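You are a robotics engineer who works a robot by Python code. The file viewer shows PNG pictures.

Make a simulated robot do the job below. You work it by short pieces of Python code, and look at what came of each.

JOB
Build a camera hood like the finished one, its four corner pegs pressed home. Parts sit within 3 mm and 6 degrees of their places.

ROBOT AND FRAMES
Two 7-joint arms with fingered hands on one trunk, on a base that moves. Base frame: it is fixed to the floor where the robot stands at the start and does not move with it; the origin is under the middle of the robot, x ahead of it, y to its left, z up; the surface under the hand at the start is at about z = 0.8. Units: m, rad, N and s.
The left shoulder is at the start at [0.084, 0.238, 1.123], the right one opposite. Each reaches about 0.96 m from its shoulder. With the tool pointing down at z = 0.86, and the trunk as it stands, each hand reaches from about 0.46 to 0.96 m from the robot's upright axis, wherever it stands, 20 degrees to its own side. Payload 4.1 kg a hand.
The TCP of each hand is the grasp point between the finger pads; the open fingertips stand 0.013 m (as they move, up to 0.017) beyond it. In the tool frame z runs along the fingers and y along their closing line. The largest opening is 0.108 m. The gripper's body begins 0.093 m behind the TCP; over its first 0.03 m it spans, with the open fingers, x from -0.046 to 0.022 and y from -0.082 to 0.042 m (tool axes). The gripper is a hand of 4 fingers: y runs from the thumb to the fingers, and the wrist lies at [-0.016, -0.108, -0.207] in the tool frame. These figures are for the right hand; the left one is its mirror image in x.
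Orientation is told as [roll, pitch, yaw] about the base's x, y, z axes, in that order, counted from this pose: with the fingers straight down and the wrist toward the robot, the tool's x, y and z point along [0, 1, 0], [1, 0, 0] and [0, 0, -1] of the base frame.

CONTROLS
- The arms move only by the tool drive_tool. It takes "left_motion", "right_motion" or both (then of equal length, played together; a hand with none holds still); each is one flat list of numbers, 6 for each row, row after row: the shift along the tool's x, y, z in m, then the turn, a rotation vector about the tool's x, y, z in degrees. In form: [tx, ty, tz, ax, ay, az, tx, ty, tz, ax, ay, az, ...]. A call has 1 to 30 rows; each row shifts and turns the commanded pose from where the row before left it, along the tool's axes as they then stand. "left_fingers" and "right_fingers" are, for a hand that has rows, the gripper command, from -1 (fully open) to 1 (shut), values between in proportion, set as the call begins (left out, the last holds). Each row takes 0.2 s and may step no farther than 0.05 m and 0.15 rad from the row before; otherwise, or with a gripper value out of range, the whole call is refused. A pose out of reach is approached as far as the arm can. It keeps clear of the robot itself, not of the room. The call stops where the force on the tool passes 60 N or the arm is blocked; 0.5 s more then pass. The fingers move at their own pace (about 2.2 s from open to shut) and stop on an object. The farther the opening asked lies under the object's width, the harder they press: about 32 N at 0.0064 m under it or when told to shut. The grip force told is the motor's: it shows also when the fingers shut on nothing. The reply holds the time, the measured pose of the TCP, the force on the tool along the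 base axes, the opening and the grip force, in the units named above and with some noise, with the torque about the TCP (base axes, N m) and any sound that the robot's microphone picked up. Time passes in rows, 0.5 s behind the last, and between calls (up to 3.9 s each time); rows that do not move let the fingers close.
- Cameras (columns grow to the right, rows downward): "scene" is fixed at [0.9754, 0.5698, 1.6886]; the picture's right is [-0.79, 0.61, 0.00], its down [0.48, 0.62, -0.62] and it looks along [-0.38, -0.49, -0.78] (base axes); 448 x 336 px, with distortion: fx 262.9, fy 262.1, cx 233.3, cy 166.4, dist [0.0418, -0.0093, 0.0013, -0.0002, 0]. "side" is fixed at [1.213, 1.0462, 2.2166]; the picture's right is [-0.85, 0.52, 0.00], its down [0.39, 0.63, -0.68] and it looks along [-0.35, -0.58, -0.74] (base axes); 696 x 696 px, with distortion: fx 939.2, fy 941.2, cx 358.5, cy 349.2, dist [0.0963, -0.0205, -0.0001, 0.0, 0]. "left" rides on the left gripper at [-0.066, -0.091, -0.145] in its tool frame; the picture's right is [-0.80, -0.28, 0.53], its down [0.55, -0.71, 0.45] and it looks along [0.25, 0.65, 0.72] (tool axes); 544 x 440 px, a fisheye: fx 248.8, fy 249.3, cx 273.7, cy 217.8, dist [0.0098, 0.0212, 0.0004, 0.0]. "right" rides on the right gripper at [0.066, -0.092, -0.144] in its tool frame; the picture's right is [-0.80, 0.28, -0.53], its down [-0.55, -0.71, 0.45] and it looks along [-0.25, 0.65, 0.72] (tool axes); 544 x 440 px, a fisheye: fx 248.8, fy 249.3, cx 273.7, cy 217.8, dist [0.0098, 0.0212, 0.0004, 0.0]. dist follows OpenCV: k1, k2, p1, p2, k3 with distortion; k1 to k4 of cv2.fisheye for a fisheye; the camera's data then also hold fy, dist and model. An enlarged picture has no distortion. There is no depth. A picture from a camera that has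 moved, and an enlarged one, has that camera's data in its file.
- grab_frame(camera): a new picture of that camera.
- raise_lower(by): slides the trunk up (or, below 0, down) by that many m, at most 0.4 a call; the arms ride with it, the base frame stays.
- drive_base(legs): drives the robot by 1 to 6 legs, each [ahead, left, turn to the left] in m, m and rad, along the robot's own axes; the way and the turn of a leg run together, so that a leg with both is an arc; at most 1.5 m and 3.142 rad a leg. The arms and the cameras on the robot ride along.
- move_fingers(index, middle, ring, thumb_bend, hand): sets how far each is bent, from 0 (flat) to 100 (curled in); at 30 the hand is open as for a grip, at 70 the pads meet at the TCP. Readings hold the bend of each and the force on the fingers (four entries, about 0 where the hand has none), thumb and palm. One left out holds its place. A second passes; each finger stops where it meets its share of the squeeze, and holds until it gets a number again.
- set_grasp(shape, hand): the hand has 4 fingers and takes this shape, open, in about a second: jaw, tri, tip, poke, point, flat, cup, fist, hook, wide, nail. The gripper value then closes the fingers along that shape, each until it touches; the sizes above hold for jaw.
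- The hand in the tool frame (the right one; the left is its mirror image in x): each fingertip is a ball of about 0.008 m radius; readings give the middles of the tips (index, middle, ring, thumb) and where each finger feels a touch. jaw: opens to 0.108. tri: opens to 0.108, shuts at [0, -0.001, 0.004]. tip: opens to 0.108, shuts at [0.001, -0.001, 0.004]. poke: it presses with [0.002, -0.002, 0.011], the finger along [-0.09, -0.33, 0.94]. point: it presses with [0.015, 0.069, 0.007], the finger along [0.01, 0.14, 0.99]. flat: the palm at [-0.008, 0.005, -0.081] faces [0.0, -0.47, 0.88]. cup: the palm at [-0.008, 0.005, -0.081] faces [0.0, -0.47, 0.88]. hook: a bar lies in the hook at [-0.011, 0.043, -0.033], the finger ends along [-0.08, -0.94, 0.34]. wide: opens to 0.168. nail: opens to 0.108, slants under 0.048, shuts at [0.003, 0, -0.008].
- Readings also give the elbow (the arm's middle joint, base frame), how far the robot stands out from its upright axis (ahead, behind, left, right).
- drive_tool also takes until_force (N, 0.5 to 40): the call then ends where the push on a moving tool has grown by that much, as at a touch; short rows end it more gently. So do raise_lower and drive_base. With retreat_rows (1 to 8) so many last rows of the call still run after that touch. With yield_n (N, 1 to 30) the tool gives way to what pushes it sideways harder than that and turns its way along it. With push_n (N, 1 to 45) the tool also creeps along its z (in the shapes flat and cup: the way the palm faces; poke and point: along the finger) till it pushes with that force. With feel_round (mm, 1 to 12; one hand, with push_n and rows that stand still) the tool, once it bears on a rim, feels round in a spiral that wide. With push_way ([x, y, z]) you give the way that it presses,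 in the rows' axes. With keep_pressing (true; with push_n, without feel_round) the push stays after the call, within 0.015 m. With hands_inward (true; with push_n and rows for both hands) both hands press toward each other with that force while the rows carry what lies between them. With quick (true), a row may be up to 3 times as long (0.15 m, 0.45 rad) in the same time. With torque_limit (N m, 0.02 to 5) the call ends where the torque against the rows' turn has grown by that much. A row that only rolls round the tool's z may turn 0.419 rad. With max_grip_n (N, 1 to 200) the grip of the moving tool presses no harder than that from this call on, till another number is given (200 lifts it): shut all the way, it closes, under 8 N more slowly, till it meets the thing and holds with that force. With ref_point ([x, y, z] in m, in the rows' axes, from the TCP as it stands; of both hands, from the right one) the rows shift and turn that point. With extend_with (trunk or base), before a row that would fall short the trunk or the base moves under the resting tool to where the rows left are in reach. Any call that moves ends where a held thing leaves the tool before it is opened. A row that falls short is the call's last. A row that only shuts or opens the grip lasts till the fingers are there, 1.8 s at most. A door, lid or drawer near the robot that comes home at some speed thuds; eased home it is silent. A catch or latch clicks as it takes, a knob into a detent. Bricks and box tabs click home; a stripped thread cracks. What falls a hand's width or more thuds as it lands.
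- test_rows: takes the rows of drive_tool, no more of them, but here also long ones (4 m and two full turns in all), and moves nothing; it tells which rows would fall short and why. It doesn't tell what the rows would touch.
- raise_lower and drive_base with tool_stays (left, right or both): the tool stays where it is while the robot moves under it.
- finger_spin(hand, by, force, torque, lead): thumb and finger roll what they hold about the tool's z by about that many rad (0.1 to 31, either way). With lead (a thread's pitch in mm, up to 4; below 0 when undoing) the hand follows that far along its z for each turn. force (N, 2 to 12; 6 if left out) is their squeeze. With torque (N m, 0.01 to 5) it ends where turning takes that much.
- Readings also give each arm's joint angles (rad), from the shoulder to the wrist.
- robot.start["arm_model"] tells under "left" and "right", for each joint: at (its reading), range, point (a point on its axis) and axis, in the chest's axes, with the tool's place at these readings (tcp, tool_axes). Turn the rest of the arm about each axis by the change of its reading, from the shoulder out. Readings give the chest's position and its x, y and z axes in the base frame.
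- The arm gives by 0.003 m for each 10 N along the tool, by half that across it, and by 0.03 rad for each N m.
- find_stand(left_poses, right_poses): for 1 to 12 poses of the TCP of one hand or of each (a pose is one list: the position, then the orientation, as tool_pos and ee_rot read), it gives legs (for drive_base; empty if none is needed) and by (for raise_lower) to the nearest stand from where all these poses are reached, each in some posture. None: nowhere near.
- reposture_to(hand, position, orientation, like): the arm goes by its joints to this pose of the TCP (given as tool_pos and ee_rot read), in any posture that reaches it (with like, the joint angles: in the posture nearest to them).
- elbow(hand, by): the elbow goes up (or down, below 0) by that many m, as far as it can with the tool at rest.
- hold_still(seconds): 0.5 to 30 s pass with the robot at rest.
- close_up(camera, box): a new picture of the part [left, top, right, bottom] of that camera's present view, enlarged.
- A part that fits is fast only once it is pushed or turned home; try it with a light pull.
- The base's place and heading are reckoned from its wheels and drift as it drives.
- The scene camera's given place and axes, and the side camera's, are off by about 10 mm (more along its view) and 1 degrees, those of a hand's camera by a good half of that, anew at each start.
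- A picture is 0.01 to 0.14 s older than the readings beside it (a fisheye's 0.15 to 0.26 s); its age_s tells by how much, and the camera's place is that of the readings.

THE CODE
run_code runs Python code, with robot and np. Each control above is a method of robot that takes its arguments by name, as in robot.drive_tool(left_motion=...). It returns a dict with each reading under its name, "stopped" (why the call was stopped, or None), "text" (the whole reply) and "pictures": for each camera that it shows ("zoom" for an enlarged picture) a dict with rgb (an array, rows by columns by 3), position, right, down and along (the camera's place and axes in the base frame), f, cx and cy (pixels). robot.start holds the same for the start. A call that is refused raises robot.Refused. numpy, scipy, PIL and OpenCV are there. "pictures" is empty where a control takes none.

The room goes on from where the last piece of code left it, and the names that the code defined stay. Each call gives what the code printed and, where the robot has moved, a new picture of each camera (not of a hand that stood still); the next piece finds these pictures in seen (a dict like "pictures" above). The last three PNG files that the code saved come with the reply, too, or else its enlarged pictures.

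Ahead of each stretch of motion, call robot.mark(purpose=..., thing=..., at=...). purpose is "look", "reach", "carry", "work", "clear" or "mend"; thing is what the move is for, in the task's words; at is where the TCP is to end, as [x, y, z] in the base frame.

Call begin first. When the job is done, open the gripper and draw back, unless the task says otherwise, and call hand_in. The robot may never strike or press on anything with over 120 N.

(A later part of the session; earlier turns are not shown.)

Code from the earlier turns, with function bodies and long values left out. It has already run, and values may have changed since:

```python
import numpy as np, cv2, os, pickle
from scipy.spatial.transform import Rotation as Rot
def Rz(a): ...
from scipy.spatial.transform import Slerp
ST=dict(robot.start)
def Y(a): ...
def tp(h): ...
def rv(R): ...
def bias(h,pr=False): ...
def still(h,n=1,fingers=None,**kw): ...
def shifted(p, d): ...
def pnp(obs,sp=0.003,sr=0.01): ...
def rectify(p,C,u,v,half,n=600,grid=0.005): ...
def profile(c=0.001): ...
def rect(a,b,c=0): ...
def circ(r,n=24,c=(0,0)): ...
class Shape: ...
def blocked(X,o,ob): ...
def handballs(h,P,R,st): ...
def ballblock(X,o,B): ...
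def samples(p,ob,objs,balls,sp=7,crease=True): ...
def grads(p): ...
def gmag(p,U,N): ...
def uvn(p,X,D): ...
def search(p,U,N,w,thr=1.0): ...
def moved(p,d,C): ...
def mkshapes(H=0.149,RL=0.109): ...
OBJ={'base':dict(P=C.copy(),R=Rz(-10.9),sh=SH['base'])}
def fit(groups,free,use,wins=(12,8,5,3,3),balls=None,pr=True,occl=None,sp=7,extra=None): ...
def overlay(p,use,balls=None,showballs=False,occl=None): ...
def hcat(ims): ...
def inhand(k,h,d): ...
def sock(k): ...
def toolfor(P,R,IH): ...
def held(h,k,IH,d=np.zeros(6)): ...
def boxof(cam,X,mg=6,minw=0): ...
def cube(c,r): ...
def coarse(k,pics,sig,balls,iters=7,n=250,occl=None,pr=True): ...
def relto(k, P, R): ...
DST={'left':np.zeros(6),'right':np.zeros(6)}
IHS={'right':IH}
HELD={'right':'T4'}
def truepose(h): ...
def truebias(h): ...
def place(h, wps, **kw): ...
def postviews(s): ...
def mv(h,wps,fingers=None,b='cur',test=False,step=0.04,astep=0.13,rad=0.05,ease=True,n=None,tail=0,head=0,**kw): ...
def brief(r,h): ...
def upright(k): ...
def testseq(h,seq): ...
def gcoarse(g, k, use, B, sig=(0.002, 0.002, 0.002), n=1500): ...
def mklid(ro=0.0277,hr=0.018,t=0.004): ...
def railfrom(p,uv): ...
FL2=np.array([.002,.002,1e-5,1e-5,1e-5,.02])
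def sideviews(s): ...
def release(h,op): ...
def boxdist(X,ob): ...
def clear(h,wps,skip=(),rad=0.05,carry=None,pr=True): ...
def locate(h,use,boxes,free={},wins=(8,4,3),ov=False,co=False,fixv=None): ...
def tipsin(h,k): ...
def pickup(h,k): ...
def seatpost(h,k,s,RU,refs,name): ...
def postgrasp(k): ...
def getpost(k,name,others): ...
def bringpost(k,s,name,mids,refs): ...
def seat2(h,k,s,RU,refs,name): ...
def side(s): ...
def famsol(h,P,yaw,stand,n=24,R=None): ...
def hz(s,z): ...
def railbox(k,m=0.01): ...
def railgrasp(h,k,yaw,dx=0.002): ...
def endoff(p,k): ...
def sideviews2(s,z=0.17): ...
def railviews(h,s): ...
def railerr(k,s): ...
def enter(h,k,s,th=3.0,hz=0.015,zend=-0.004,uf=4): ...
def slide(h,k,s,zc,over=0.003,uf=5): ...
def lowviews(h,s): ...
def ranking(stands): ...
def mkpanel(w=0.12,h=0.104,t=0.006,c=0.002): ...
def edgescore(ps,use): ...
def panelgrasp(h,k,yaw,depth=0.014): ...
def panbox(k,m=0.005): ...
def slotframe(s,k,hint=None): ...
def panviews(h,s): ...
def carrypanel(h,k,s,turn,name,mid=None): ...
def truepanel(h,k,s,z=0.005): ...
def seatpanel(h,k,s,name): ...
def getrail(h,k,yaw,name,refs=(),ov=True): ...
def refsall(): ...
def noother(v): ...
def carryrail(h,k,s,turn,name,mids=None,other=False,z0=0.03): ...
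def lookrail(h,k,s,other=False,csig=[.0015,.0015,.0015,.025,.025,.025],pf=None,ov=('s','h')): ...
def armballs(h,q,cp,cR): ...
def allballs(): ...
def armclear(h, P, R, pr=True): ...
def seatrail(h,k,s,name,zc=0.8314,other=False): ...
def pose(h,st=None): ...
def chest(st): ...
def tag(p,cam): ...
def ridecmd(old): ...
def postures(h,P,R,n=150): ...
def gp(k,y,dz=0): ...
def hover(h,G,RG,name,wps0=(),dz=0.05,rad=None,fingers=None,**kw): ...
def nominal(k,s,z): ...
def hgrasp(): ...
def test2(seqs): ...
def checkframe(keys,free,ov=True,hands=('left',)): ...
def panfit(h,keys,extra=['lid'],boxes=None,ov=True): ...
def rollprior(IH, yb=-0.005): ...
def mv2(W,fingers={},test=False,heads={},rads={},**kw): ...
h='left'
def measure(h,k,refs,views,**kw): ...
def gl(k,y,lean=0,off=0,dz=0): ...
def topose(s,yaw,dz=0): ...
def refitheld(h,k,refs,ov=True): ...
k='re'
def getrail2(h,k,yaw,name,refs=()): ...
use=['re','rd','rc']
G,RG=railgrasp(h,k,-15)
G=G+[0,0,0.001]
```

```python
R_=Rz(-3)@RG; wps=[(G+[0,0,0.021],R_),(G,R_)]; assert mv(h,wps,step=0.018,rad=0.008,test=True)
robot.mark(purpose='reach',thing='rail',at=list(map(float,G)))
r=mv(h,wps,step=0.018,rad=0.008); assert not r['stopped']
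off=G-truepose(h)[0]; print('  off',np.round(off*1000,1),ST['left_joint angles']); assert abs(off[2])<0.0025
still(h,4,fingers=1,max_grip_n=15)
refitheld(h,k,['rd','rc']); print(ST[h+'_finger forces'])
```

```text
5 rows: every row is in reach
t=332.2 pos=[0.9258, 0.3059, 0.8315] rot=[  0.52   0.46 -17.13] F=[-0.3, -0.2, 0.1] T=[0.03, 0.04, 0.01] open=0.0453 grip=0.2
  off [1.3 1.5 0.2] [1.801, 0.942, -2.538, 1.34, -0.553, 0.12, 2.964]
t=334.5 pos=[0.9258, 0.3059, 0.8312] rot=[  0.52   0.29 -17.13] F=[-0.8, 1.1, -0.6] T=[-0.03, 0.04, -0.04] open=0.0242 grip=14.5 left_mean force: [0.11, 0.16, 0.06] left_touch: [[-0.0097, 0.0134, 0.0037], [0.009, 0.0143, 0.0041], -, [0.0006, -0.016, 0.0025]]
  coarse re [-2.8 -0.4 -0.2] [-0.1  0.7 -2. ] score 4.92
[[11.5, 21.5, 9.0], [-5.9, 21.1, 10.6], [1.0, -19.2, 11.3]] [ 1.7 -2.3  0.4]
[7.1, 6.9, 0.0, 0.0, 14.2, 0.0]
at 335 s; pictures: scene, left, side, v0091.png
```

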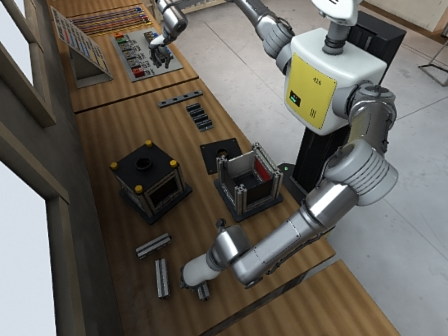

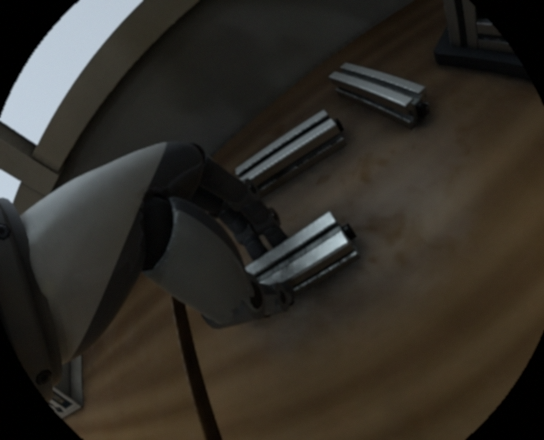

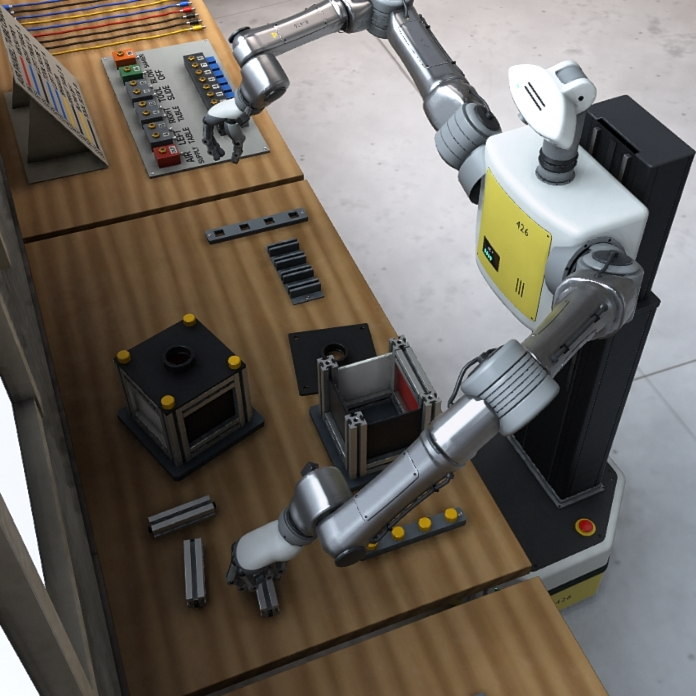

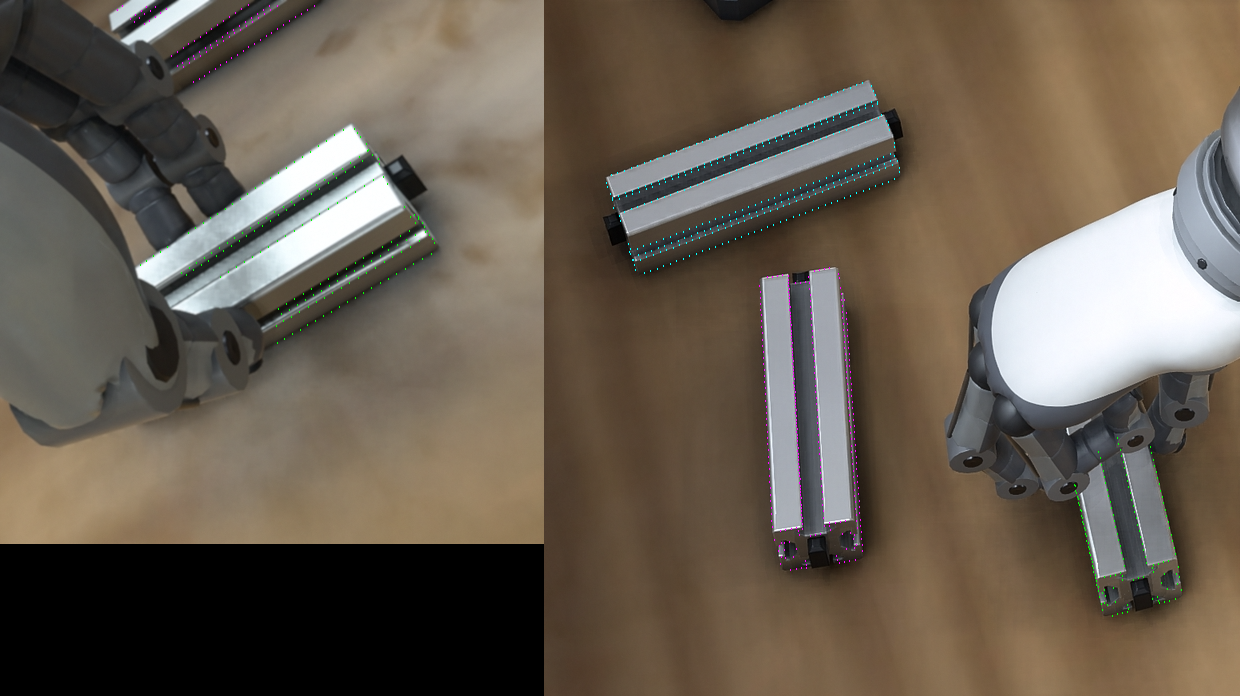

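```python
def carryrail2(h,k,s,turn,name,mid,dy=-8):
    P,R=truepose(h)
    Cs,Rs,gap=slotframe(s,k,Rz(turn)@OBJ[k]['R'][:,0]); Ph,Rh=toolfor(Cs+[0,0,0.026],Rs,IHS[h])
    sl=lambda t: Slerp([0,1],Rot.from_matrix([R,Rh]))(t).as_matrix()
    wps=[(P+[0,0,0.075],Rz(dy)@R)]+[(np.array(m),sl(t)) for m,t in mid]+[(Ph+[0,0,0.03],Rh),(Ph,Rh)]; rad=[0.04]+[0.06]*len(mid)+[0.02]
    c=clear(h,wps,rad=rad,carry=k); assert c>-0.002 and mv(h,wps,test=True,rad=rad)
    robot.mark(purpose='carry',thing=name,at=list(map(float,Ph)))
    r=mv(h,wps,rad=rad); assert not r['stopped']
    DST[h]=np.array([-.001,-.0005,-.0005,0,0,0])
    return lookrail(h,k,s,False)
carryrail2(h,k,'right',-84,'upper rail',[([0.78,0.2,1.03],0.65)])
```

```text
clearance table:9(@0/187) pBR:11(@55/87) pFR:11(@55/91) up_front:13(@55/91)
17 rows: every row is in reach
t=338.4 pos=[0.5767, 0.0753, 1.0037] rot=[   0.69   -0.97 -100.96] F=[0.1, 0.0, -1.2] T=[0.04, 0.01, 0.0] open=0.024 grip=15.2 left_touch: [[-0.0101, 0.0134, 0.0042], [0.0091, 0.0145, 0.0037], -, [0.0005, -0.0166, 0.0034]]
  coarse re [-0.5 -0.8 -0.8] [ 0.4 -0.2 -0.1] score 5.30
  station [-0.8 -1.2  0.1] [-0.18 -0.06 -0.11] inhand [ 0.0014 -0.0021  0.0146]
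[[11.3, 21.2, 10.7], [-6.4, 21.1, 10.2], [0.4, -19.2, 11.5]]
  re: along 5.10 across -0.55 up 23.81 | roll 0.89 pitch 0.46 yaw 0.24 | gap 111.06
at 338 s; pictures: scene, left, side, v0092.png
```

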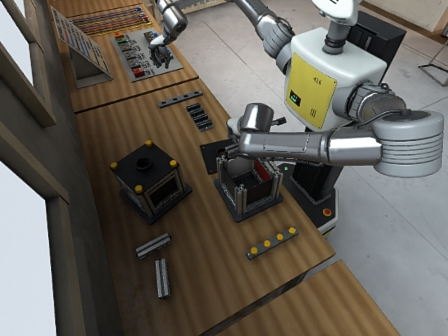

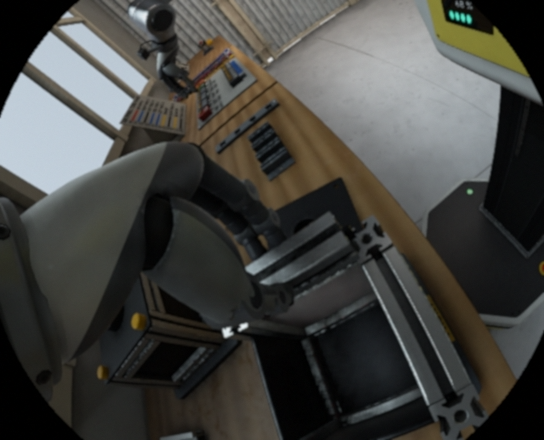

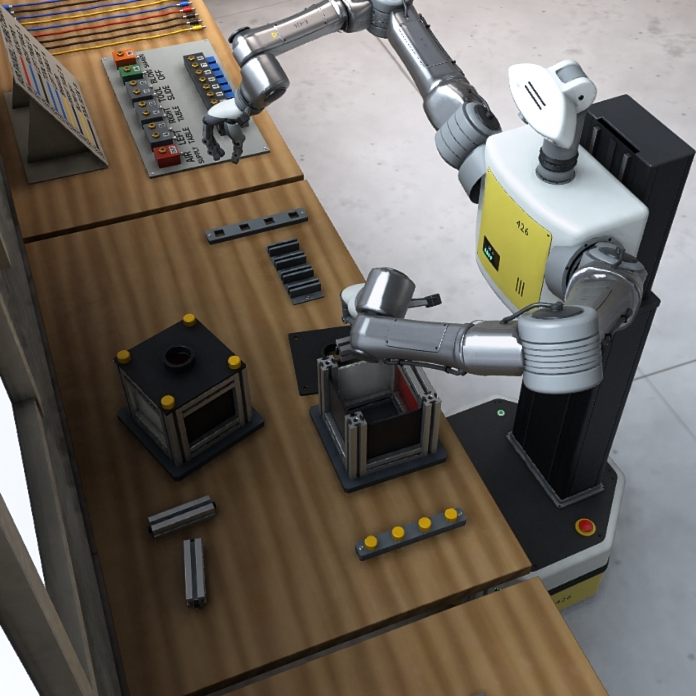

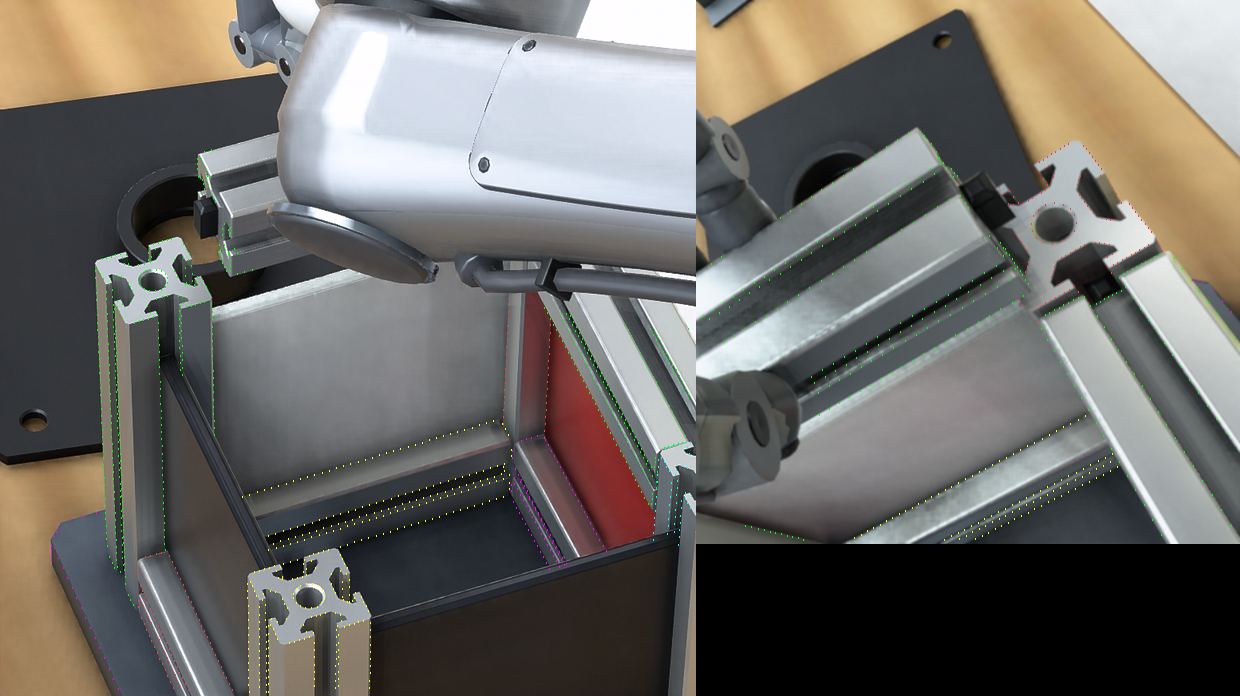

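```python
ok=seatrail(h,k,'right','upper rail',zc=0.9500); print(ok, OBJ[k]['P'])
```

```text
arm clearance [('pBL', 117), ('pBR', 129)] q [ 1.93  1.06 -2.02  2.08 -0.7   0.48  2.2 ]
  re: along 5.10 across -0.55 up 23.81 | roll 0.89 pitch 0.46 yaw 0.24 | gap 111.06
t=341.3 pos=[0.584, 0.075, 0.976] rot=[   0.23    0.06 -101.01] F=[-0.1, -0.4, -2.0] T=[-0.03, -0.03, 0.01] open=0.024 grip=15.0 left_touch: [[-0.0086, 0.0133, 0.0038], [0.0098, 0.0137, 0.0051], -, [0.0013, -0.0153, 0.0041]]
  coarse re [ 0.2 -0.4 -0.1] [ 0.9  0.2 -0.4] score 5.27
  station [-2.8 -1.9 -1.4] [-0.05  0.05 -0.22] inhand [ 0.0018 -0.0022  0.0144]
[[11.1, 21.2, 9.9], [-6.0, 21.2, 10.1], [0.7, -19.2, 11.2]]
  re: along -0.44 across -0.60 up -5.21 | roll -0.37 pitch 0.08 yaw 0.12 | gap 110.89
  clearance pn_right:14(@1/24) pFR:35(@1/28) pBR:40(@1/46) up_front:43(@1/5)
t=342.8 pos=[0.5827, 0.0729, 0.966] rot=[   0.06   -0.29 -101.01] F=[-0.6, 0.8, 0.5] T=[-0.01, 0.0, -0.02] open=0.0241 grip=14.6 left_touch: [[-0.009, 0.0141, 0.0036], [0.0094, 0.0146, 0.0039], -, [0.0008, -0.0161, 0.0027]] stopped in row 3 (left hand): the force on the tool changed by as much as was asked; the commanded pose now lies on the row's line, as far along as th
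  coarse re [ 0.1 -0.2  0.2] [ 0.4 -0.2  0.2] score 5.25
  station [-1.7 -1.2 -2. ] [-0.1   0.14 -0.36] inhand [ 0.0019 -0.0023  0.0141]
  re: along -0.44 across 0.48 up -15.48 | roll -0.45 pitch 0.16 yaw 0.25 | gap 110.81
[[10.7, 21.5, 10.7], [-5.9, 21.3, 9.9], [0.6, -19.2, 10.7]]
True [0.585  0.0742 0.9499]
at 343 s; pictures: scene, left, side, v0093.png
```

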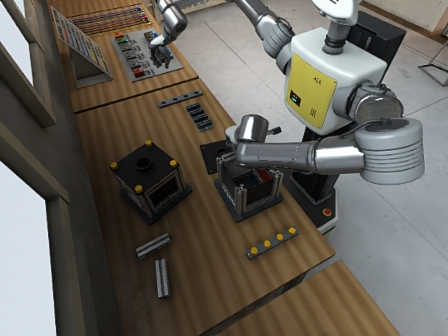

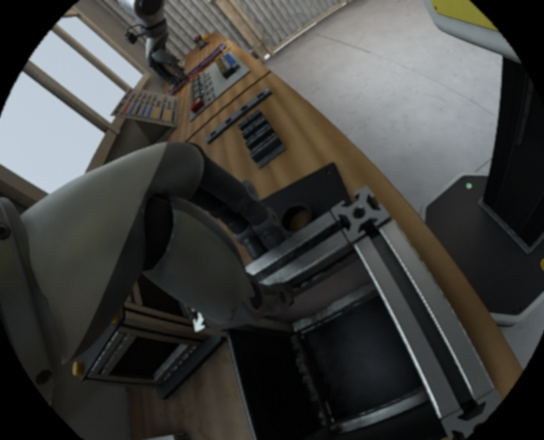

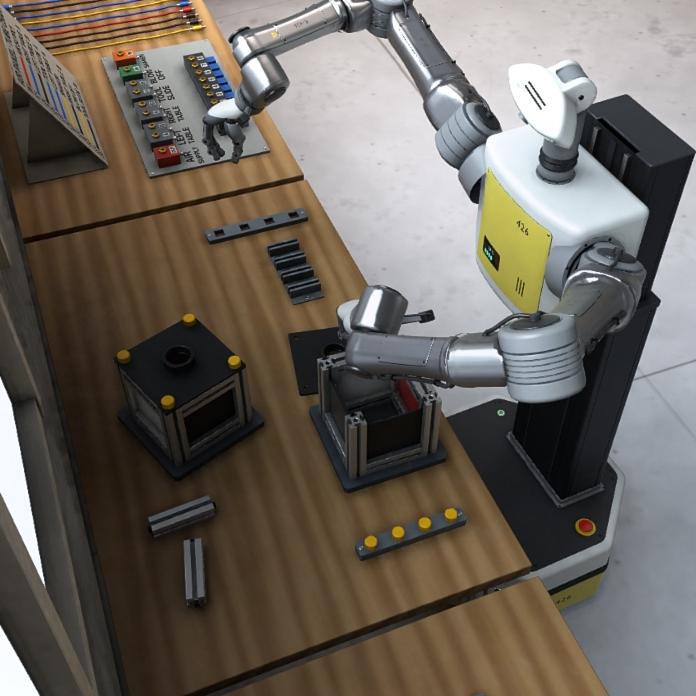

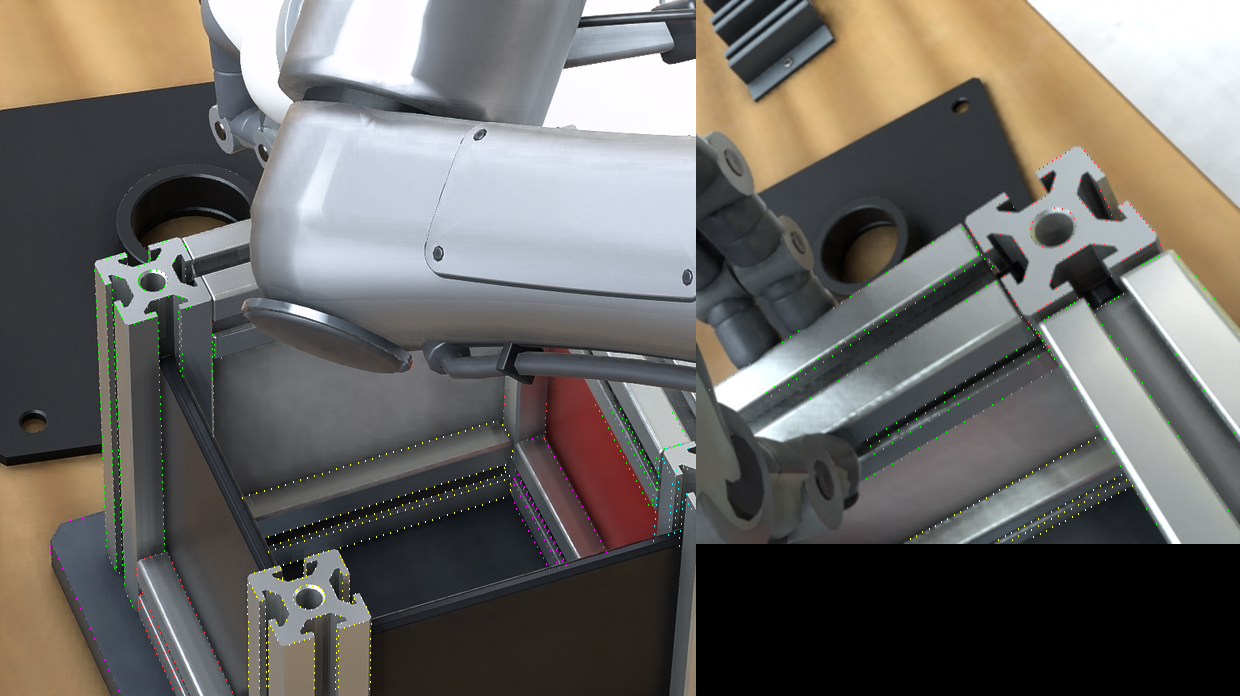

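```python
robot.mark(purpose='clear',thing='upper rail',at=list(map(float,truepose(h)[0]+[0,0,0.05])))
assert release(h,0.046)
HELD.pop(h); OBJ['up_right']=OBJ.pop(k)
k='rd'; G,RG=railgrasp(h,k,-22); P,R=truepose(h)
wps=[(P+[0,0,0.06],R),(np.array([0.78,0.15,1.035]),Y(-75)),(np.array([0.95,0.21,0.98]),Y(-38)),(G+[0,0,0.085],RG),(G+[0,0,0.05],RG)]; rad=[0.025,0.08,0.06,0.025]
c=clear(h,wps,rad=rad); assert c>0.002 and mv(h,wps,rad=rad,test=True) and mv(h,wps+[(G,RG)],rad=rad+[0.01],test=True)
print(armclear(h,G,RG))
robot.mark(purpose='reach',thing='rail',at=list(map(float,G)))
r=mv(h,wps,rad=rad); assert not r['stopped']
print(ST['left_joint angles']); DST[h]=np.array([.002,-.003,0,0,0,0])
```

```text
t=344.5 pos=[0.5828, 0.0738, 0.9645] rot=[   0.06   -0.29 -101.01] F=[-0.1, 0.1, 0.1] T=[-0.01, 0.01, 0.04] open=0.0464 grip=0.1 left_mean force: [-0.02, -0.11, 0.39]
  released True [0.1, 0.0, 0.0, 0.0, 0.2, 0.0]
  clearance up_right:7(@0/0) pn_right:29(@0/0) rd:36(@57/24) pFR:39(@0/24)
17 rows: every row is in reach
18 rows: every row is in reach
  arm clearance [('rd', 123), ('rc', 158)] q [ 1.62  0.7  -2.36  0.84 -0.3   0.38  2.69]
0.12313957516267575
t=348.4 pos=[1.0178, 0.2261, 0.8838] rot=[  0.    -0.46 -22.35] F=[0.3, -0.5, -0.1] T=[-0.01, -0.02, 0.01] open=0.0464 grip=0.1
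[1.703, 0.744, -2.344, 0.881, -0.403, 0.436, 2.789]
at 348 s; pictures: scene, left, side
```

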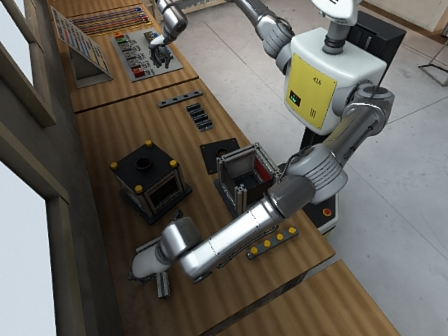

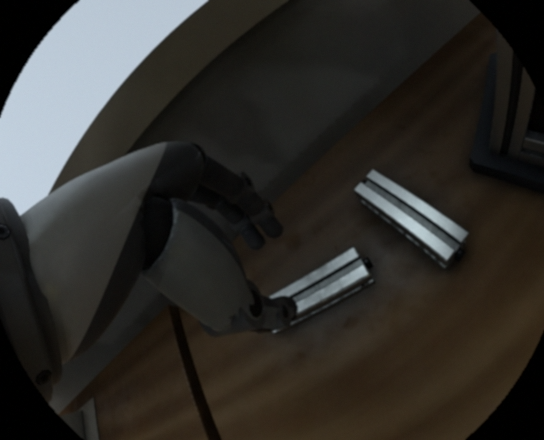

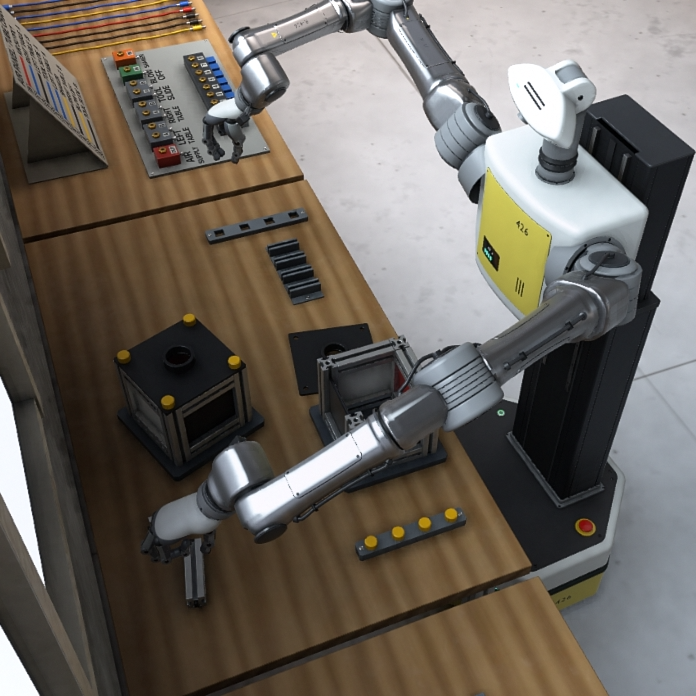

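```python
getrail2(h,k,-22,'rail',refs=['rc'])
```

```text
gcoarse [ 2.1 -3.1  0.9] 4.78
  station [ 1.1 -3.1  3.1] to go [ -4.3   4.1 -54.3]
5 rows: every row is in reach
t=349.8 pos=[1.0134, 0.2311, 0.8314] rot=[  0.23   0.06 -22.23] F=[0.4, -1.1, -0.1] T=[0.0, 0.02, -0.02] open=0.0464 grip=0.1
  off [ 0.1 -0.9 -1.9]
t=352.1 pos=[1.0131, 0.2314, 0.831] rot=[  0.23   0.29 -22.12] F=[-0.7, 0.5, 0.6] T=[0.0, -0.02, -0.02] open=0.022 grip=15.4 left_mean force: [0.02, 0.02, 0.03] left_touch: [[-0.0097, 0.013, 0.0048], [0.0088, 0.0137, 0.0036], -, [0.0006, -0.0171, 0.0035]]
  coarse rd [-0.4 -0.3  0.3] [ 0.2 -0.6  0.2] score 4.51
[[-10.8, -19.6, 10.0], [7.4, -19.8, 9.2], [0.4, 20.4, 11.8]] [ 0.8 -3.3  0.7]
[8.1, 6.7, 0.1, 0.0, 14.5, 0.0]
at 352 s; pictures: scene, left, side, v0094.png
```

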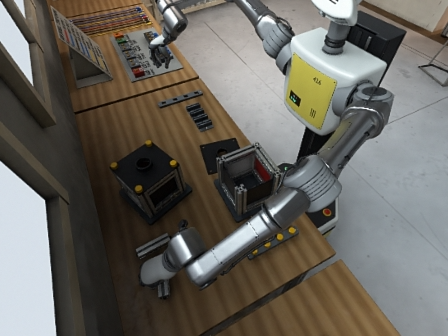

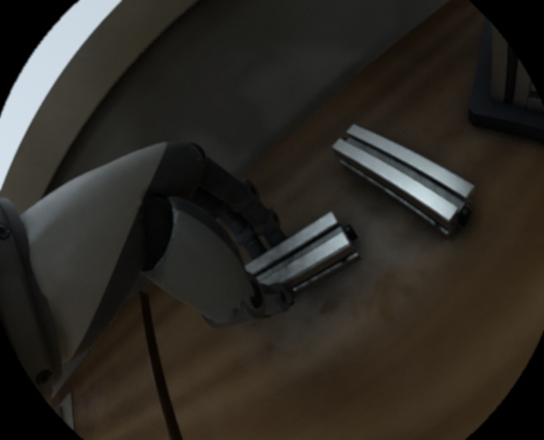

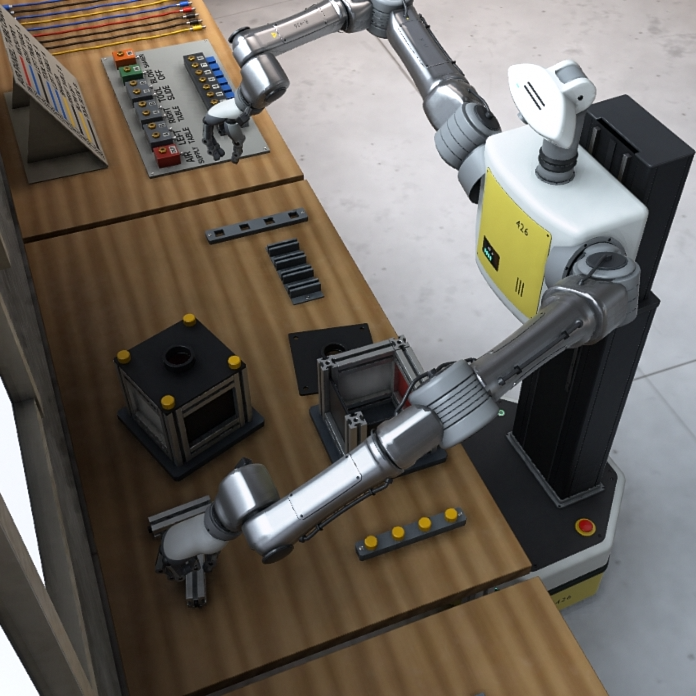

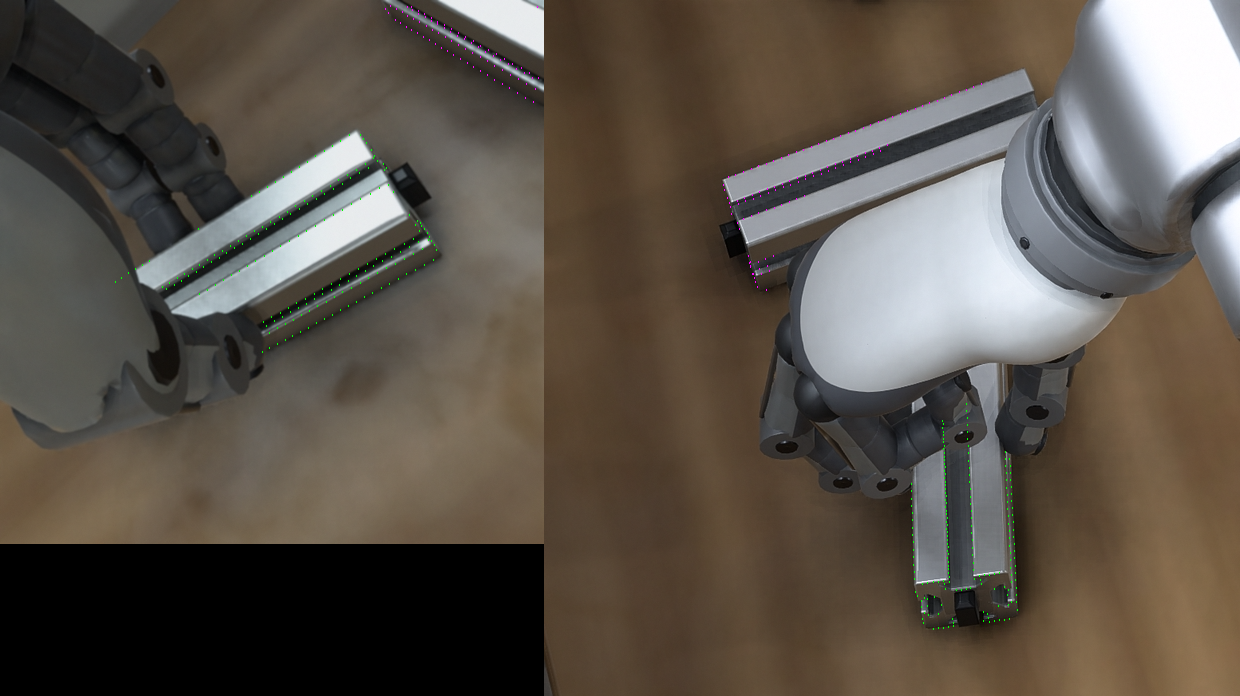

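```python
carryrail2(h,k,'left',-79,'upper rail',[([0.80,0.22,1.03],0.7)],dy=-5)
```

```text
clearance table:10(@0/187) pBL:11(@53/91) pFL:11(@53/87) up_front:11(@53/87)
16 rows: every row is in reach
t=355.8 pos=[0.6072, 0.2151, 1.0023] rot=[ -0.11   0.17 -99.75] F=[-0.4, -0.5, -0.3] T=[0.01, 0.0, 0.01] open=0.0226 grip=14.6 left_touch: [[-0.009, 0.013, 0.005], [0.0093, 0.0132, 0.0045], -, [0.0007, -0.0174, 0.0028]]
  coarse rd [-1.1  0.8  0.5] [ 0.1  0.5 -0.2] score 5.24
  station [ 0.  -0.3  0.6] [-0.09  0.17 -0.13] inhand [ 0.0002 -0.0027  0.0132]
[[-8.8, -21.3, 8.1], [8.4, -20.8, 8.1], [1.4, 19.4, 10.3]]
  rd: along -3.28 across 4.14 up 24.30 | roll -0.01 pitch 0.16 yaw -0.11 | gap 109.98
at 356 s; pictures: scene, left, side, v0095.png
```

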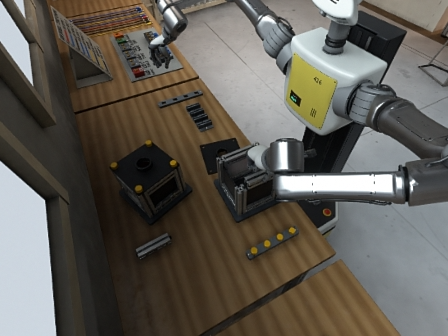

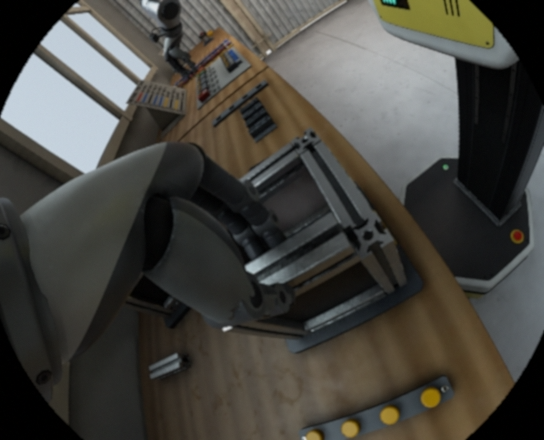

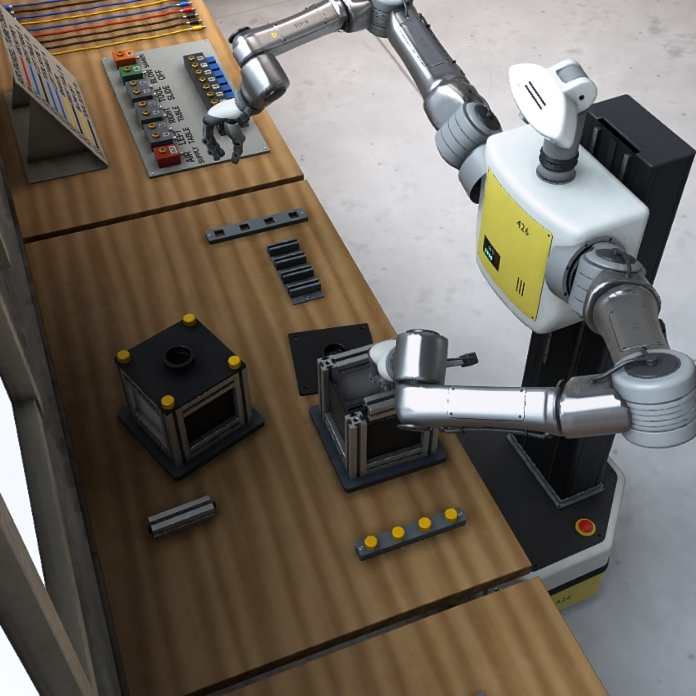

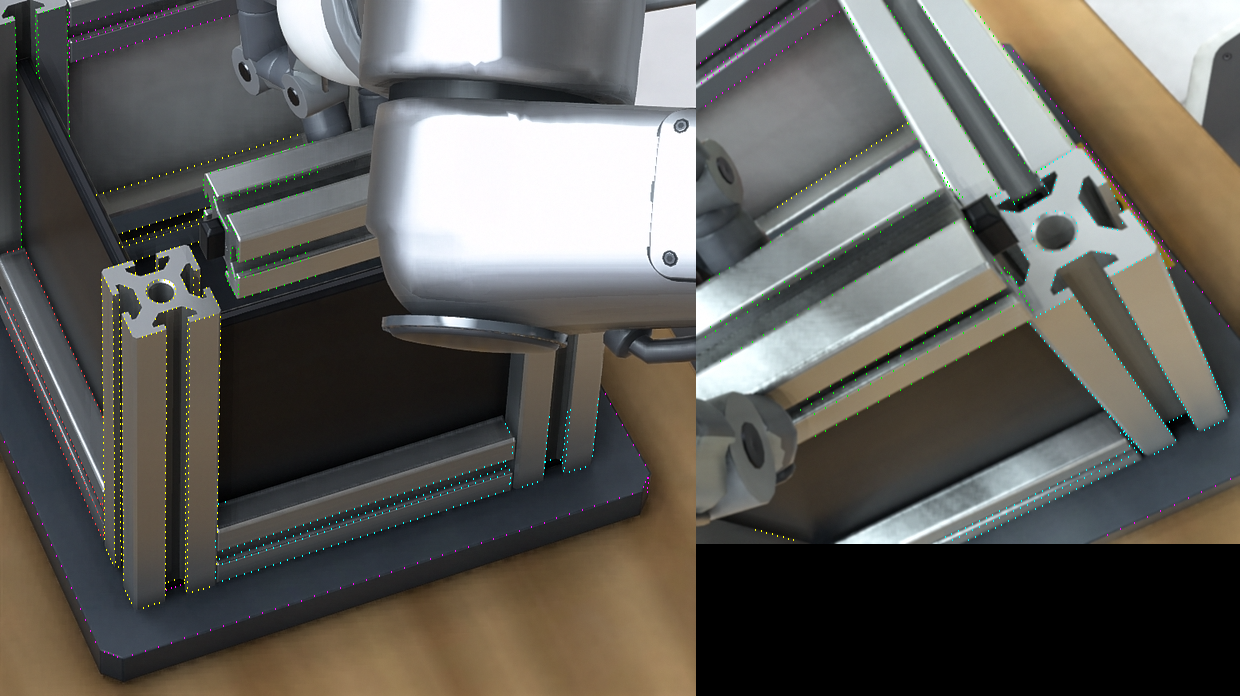

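```python
lookrail(h,k,'left',ov=None,csig=[.001,.001,.001,.015,.015,.015])
ok=seatrail(h,k,'left','upper rail',zc=0.9500); print(ok, OBJ[k]['P'])
```

```text
coarse rd [ 0.3 -0.2  0.2] [-0.  -0.4  0.1] score 5.41
  station [ 0.  -0.2  0.5] [-0.14  0.16 -0.11] inhand [ 0.0006 -0.003   0.0128]
[[-9.3, -21.5, 7.8], [7.9, -21.2, 7.5], [1.3, 19.1, 9.8]]
  rd: along -2.84 across 4.41 up 24.63 | roll -0.05 pitch -0.79 yaw 0.50 | gap 110.08
  arm clearance [('pBL', 126), ('pFL', 137)] q [ 1.8   1.41 -1.99  2.06 -0.69  0.74  1.94]
  rd: along -2.84 across 4.41 up 24.63 | roll -0.05 pitch -0.79 yaw 0.50 | gap 110.08
t=358.7 pos=[0.6104, 0.2098, 0.9749] rot=[  -1.03    0.4  -100.32] F=[1.0, 0.7, -0.9] T=[-0.04, -0.02, -0.03] open=0.0226 grip=15.1 left_touch: [[-0.0089, 0.013, 0.004], [0.0104, 0.0133, 0.0038], -, [0.0014, -0.017, 0.0029]]
  coarse rd [-0.5 -1.  -0.9] [ 0.4  1.1 -0.8] score 5.37
  station [-1.5 -0.9 -0.6] [-0.14  0.21 -0.3 ] inhand [ 0.0002 -0.0026  0.0134]
[[-9.0, -21.2, 8.2], [10.3, -21.2, 9.6], [1.2, 19.5, 10.4]]
  rd: along -0.75 across -0.48 up -4.43 | roll 0.65 pitch 1.85 yaw -0.28 | gap 109.89
  clearance pn_left:13(@1/0) up_front:33(@1/29) pBL:35(@1/46) pFL:36(@1/28)
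t=360.1 pos=[0.6104, 0.2111, 0.9643] rot=[   0.74   -0.34 -100.38] F=[-0.2, 0.9, 0.4] T=[-0.03, 0.02, 0.03] open=0.0231 grip=15.1 left_touch: [[-0.0086, 0.0131, 0.0043], [0.0102, 0.0146, 0.0034], -, [0.001, -0.017, 0.0028]] stopped in row 3 (left hand): the force on the tool changed by as much as was asked; the commanded pose now lies on the row's line, as far along as th
  coarse rd [-0.5 -0.3  0.1] [0.2 0.7 0.2] score 5.49
  station [-1.  -1.6 -1.1] [-0.21  0.12 -0.22] inhand [-0.0003 -0.0027  0.0129]
  rd: along -0.45 across -0.35 up -15.11 | roll 0.16 pitch 0.62 yaw -0.37 | gap 109.98
[[-8.8, -20.2, 9.1], [10.8, -21.2, 9.4], [1.7, 19.5, 9.8]]
True [0.6115 0.2127 0.9503]
at 360 s; pictures: scene, left, side, v0096.png
```

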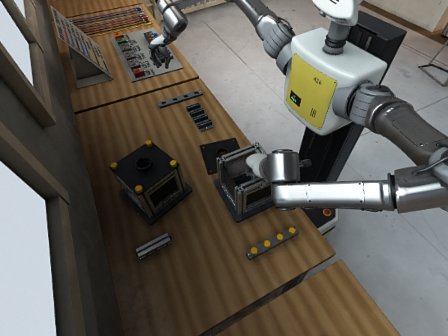

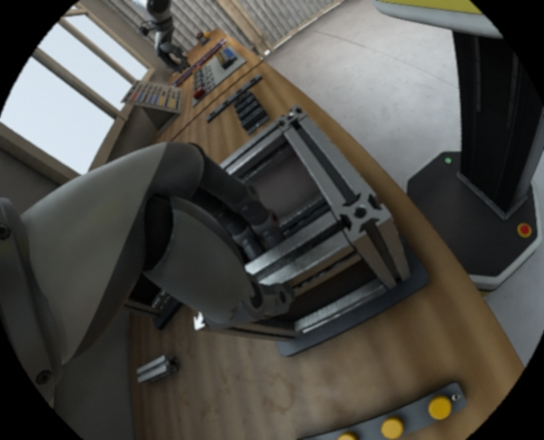

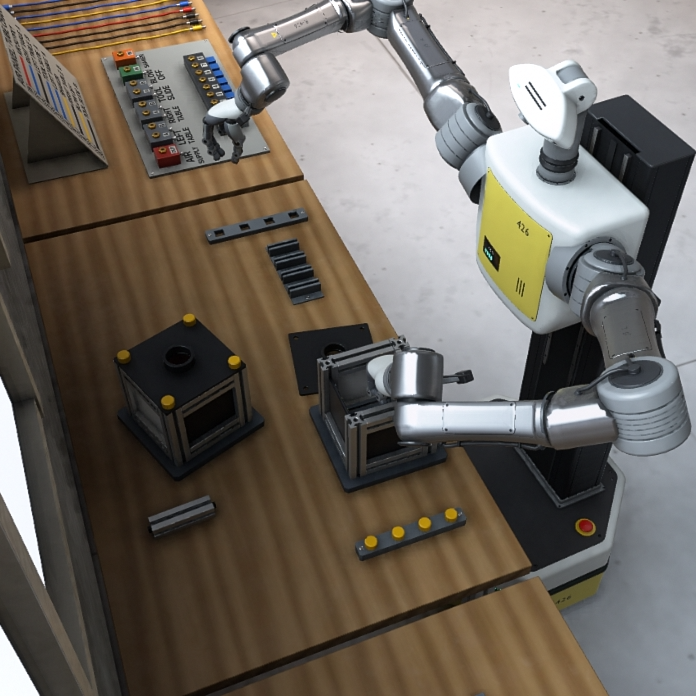

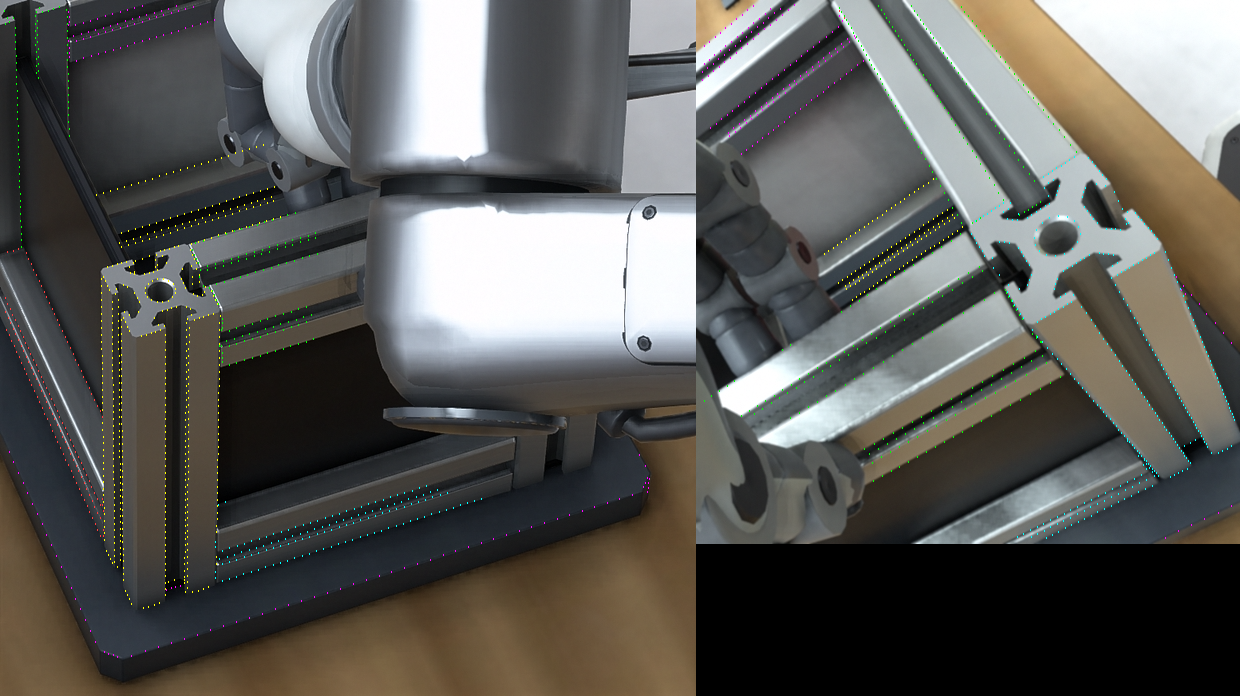

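```python
robot.mark(purpose='clear',thing='upper rail',at=list(map(float,truepose(h)[0]+[0,0,0.05])))
assert release(h,0.046)
HELD.pop(h); OBJ['up_left']=OBJ.pop(k)
k='rc'; P,R=truepose(h)
for lean,off in [(10,0.015),(12,0.015),(13,0.02),(15,0.015)]:
    G,RG=gl('rc',-97,lean,off); ap=-RG[:,2]
    wps=[(P+[0,0,0.06],R),(np.array([0.80,0.17,1.03]),Slerp([0,1],Rot.from_matrix([R,RG]))(0.6).as_matrix()),(G+ap*0.09,RG),(G+ap*0.05,RG)]; rad=[0.025,0.08,0.025]
    print(lean,off); c=clear(h,wps+[(G,RG)],rad=rad+[0.005],skip=('rc',)); mv(h,wps+[(G+[0.005,-0.004,0],RG)],rad=rad+[0.005],test=True); armclear(h,G,RG)
print(robot.start['arm_model']['left']['range'])
```

```text
t=361.7 pos=[0.6104, 0.211, 0.9642] rot=[   0.74   -0.34 -100.38] F=[0.1, 0.6, -0.2] T=[0.02, 0.0, 0.0] open=0.0455 grip=0.0 left_mean force: [-0.09, -0.03, 0.21]
  released True [0.0, 0.0, 0.0, 0.0, 0.0, 0.0]
10 0.015
  clearance up_left:6(@0/0) table:12(@52/24) pn_left:29(@0/0) up_front:35(@0/25)
15 rows: every row is in reach
  arm clearance [('up_left', 76), ('pBL', 79)] q [ 1.4   0.43 -1.93  0.27 -0.23  1.19  1.3 ]
12 0.015
  clearance up_left:6(@0/0) table:12(@52/24) pn_left:29(@0/0) up_front:35(@0/25)
15 rows: every row is in reach
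  arm clearance [('pFL', 100), ('up_left', 102)] q [ 1.41  0.51 -1.89  0.43 -0.28  1.08  1.31]
13 0.02
  clearance up_left:6(@0/0) table:12(@51/24) pn_left:29(@0/0) up_front:35(@0/25)
15 rows: every row is in reach
  arm clearance [('pFL', 115), ('up_left', 117)] q [ 1.42  0.56 -1.87  0.55 -0.31  1.    1.32]
15 0.015
  clearance up_left:6(@0/0) table:11(@51/24) pn_left:29(@0/0) up_front:35(@0/25)
15 rows: every row is in reach
  arm clearance [('pFL', 117), ('up_left', 119)] q [ 1.42  0.57 -1.86  0.58 -0.32  0.96  1.3 ]
[[-1.15192, 2.96706], [-0.40143, 2.56563], [-2.56563, 2.56563], [0.03491, 2.51327], [-2.86234, 2.86234], [-2.00713, 2.00713], [-3.00197, 3.00197]]
at 362 s; pictures: scene, left, side
```

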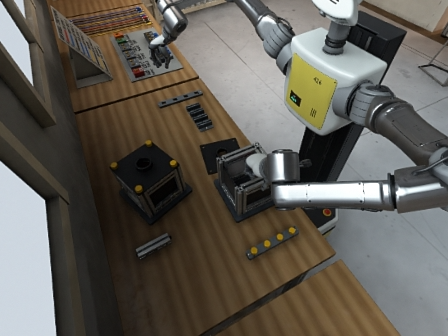

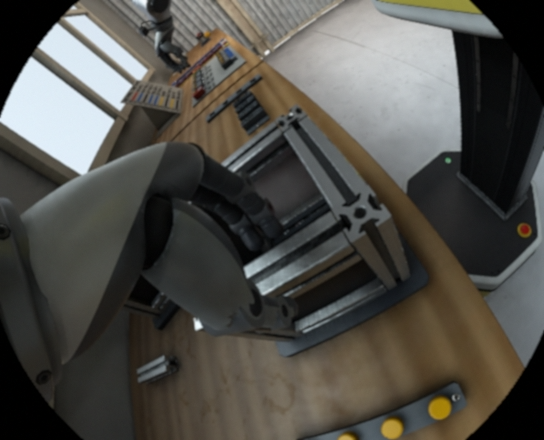

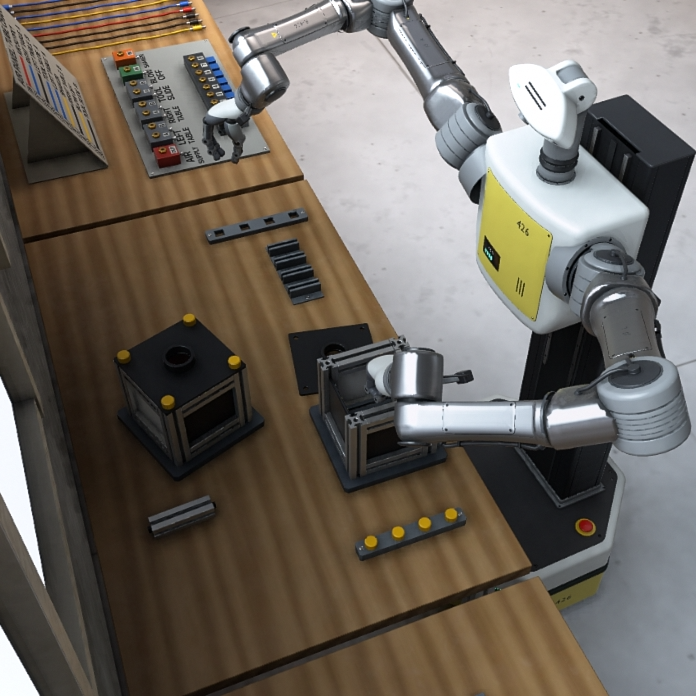

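```python
h='left';k='rc'; P,R=truepose(h); print(P,ST[h+'_opening'],HELD)
LEAN,OFF=13,0.018
G,RG=gl('rc',-97,LEAN,OFF); ap=-RG[:,2]
wps=[(P+[0,0,0.06],R),(np.array([0.80,0.17,1.03]),Slerp([0,1],Rot.from_matrix([R,RG]))(0.6).as_matrix()),(G+ap*0.09,RG),(G+ap*0.05,RG)]; rad=[0.025,0.08,0.025]
IH=(RG.T@(OBJ[k]['P']-G),RG.T@OBJ[k]['R'])
Cs,Rs,gap=slotframe('back',k,Rz(-94)@OBJ[k]['R'][:,0]); Ph,Rh=toolfor(Cs+[0,0,0.026],Rs,IH); Pe,Re=toolfor(Cs+[0,0,-0.016],Rs,IH)
testseq(h,wps+[(G,RG),(G+[-0.01,0,0.08],RG),(np.array([0.82,0.15,1.03]),Slerp([0,1],Rot.from_matrix([RG,Rh]))(0.5).as_matrix()),(Ph+[0,0,.03],Rh),(Ph,Rh),(Pe,Re)])
c=clear(h,wps,rad=rad); assert c>0.002 and mv(h,wps,rad=rad,test=True)
robot.mark(purpose='reach',thing='rail',at=list(map(float,G)))
r=mv(h,wps,rad=rad); assert not r['stopped']
print(ST['left_joint angles']); DST[h]=np.array([0,-.002,0,0,0,0])
ps,res=locate(h,[k,'base'],[railbox(k),cube(OBJ['base']['P']+[0.07,0,0],[.03,.1,0])],co=True,free={k:FL2*0.4},fixv=railbox(k),ov=True)
G,RG=gl('rc',-97,LEAN,OFF); print(np.round((G-truepose(h)[0])*1000,1))
```

```text
[0.6112 0.2101 0.9631] 0.0455 {}
every row is in reach
  clearance up_left:6(@0/0) pn_left:29(@0/0) rc:34(@46/24) up_front:35(@0/25)
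14 rows: every row is in reach
t=365.0 pos=[0.9558, 0.1232, 0.8799] rot=[ 13.06   0.29 -96.89] F=[-0.6, 0.6, -0.6] T=[-0.02, -0.01, 0.0] open=0.0452 grip=0.1
[1.506, 0.668, -1.85, 0.733, -0.38, 0.96, 1.419]
  gcoarse [-0.7 -1.3  1.8] 4.47
  h d [-0.88 -1.44  1.98] [-0.06 -0.03 -0.01] sd [0.34 0.31 0.47] [0.15 0.12 0.09]
  c d [-0.02  0.19 -0.1 ] [-0.  0.  0.] sd [0.29 0.22 0.28] [0. 0. 0.]
  rc d [-0.11  0.15 -0.  ] [-0.    0.    0.11] sd [0.19 0.07 0.  ] [0.   0.   0.12]
   h0/rc:225/246~0.9 h1/base:38/38~0.3 s0/rc:243/268~0.4 c0/rc:80/81~0.3
[ 11.4  -0.2 -52.1]
at 365 s; pictures: scene, left, side, v0097.png
```

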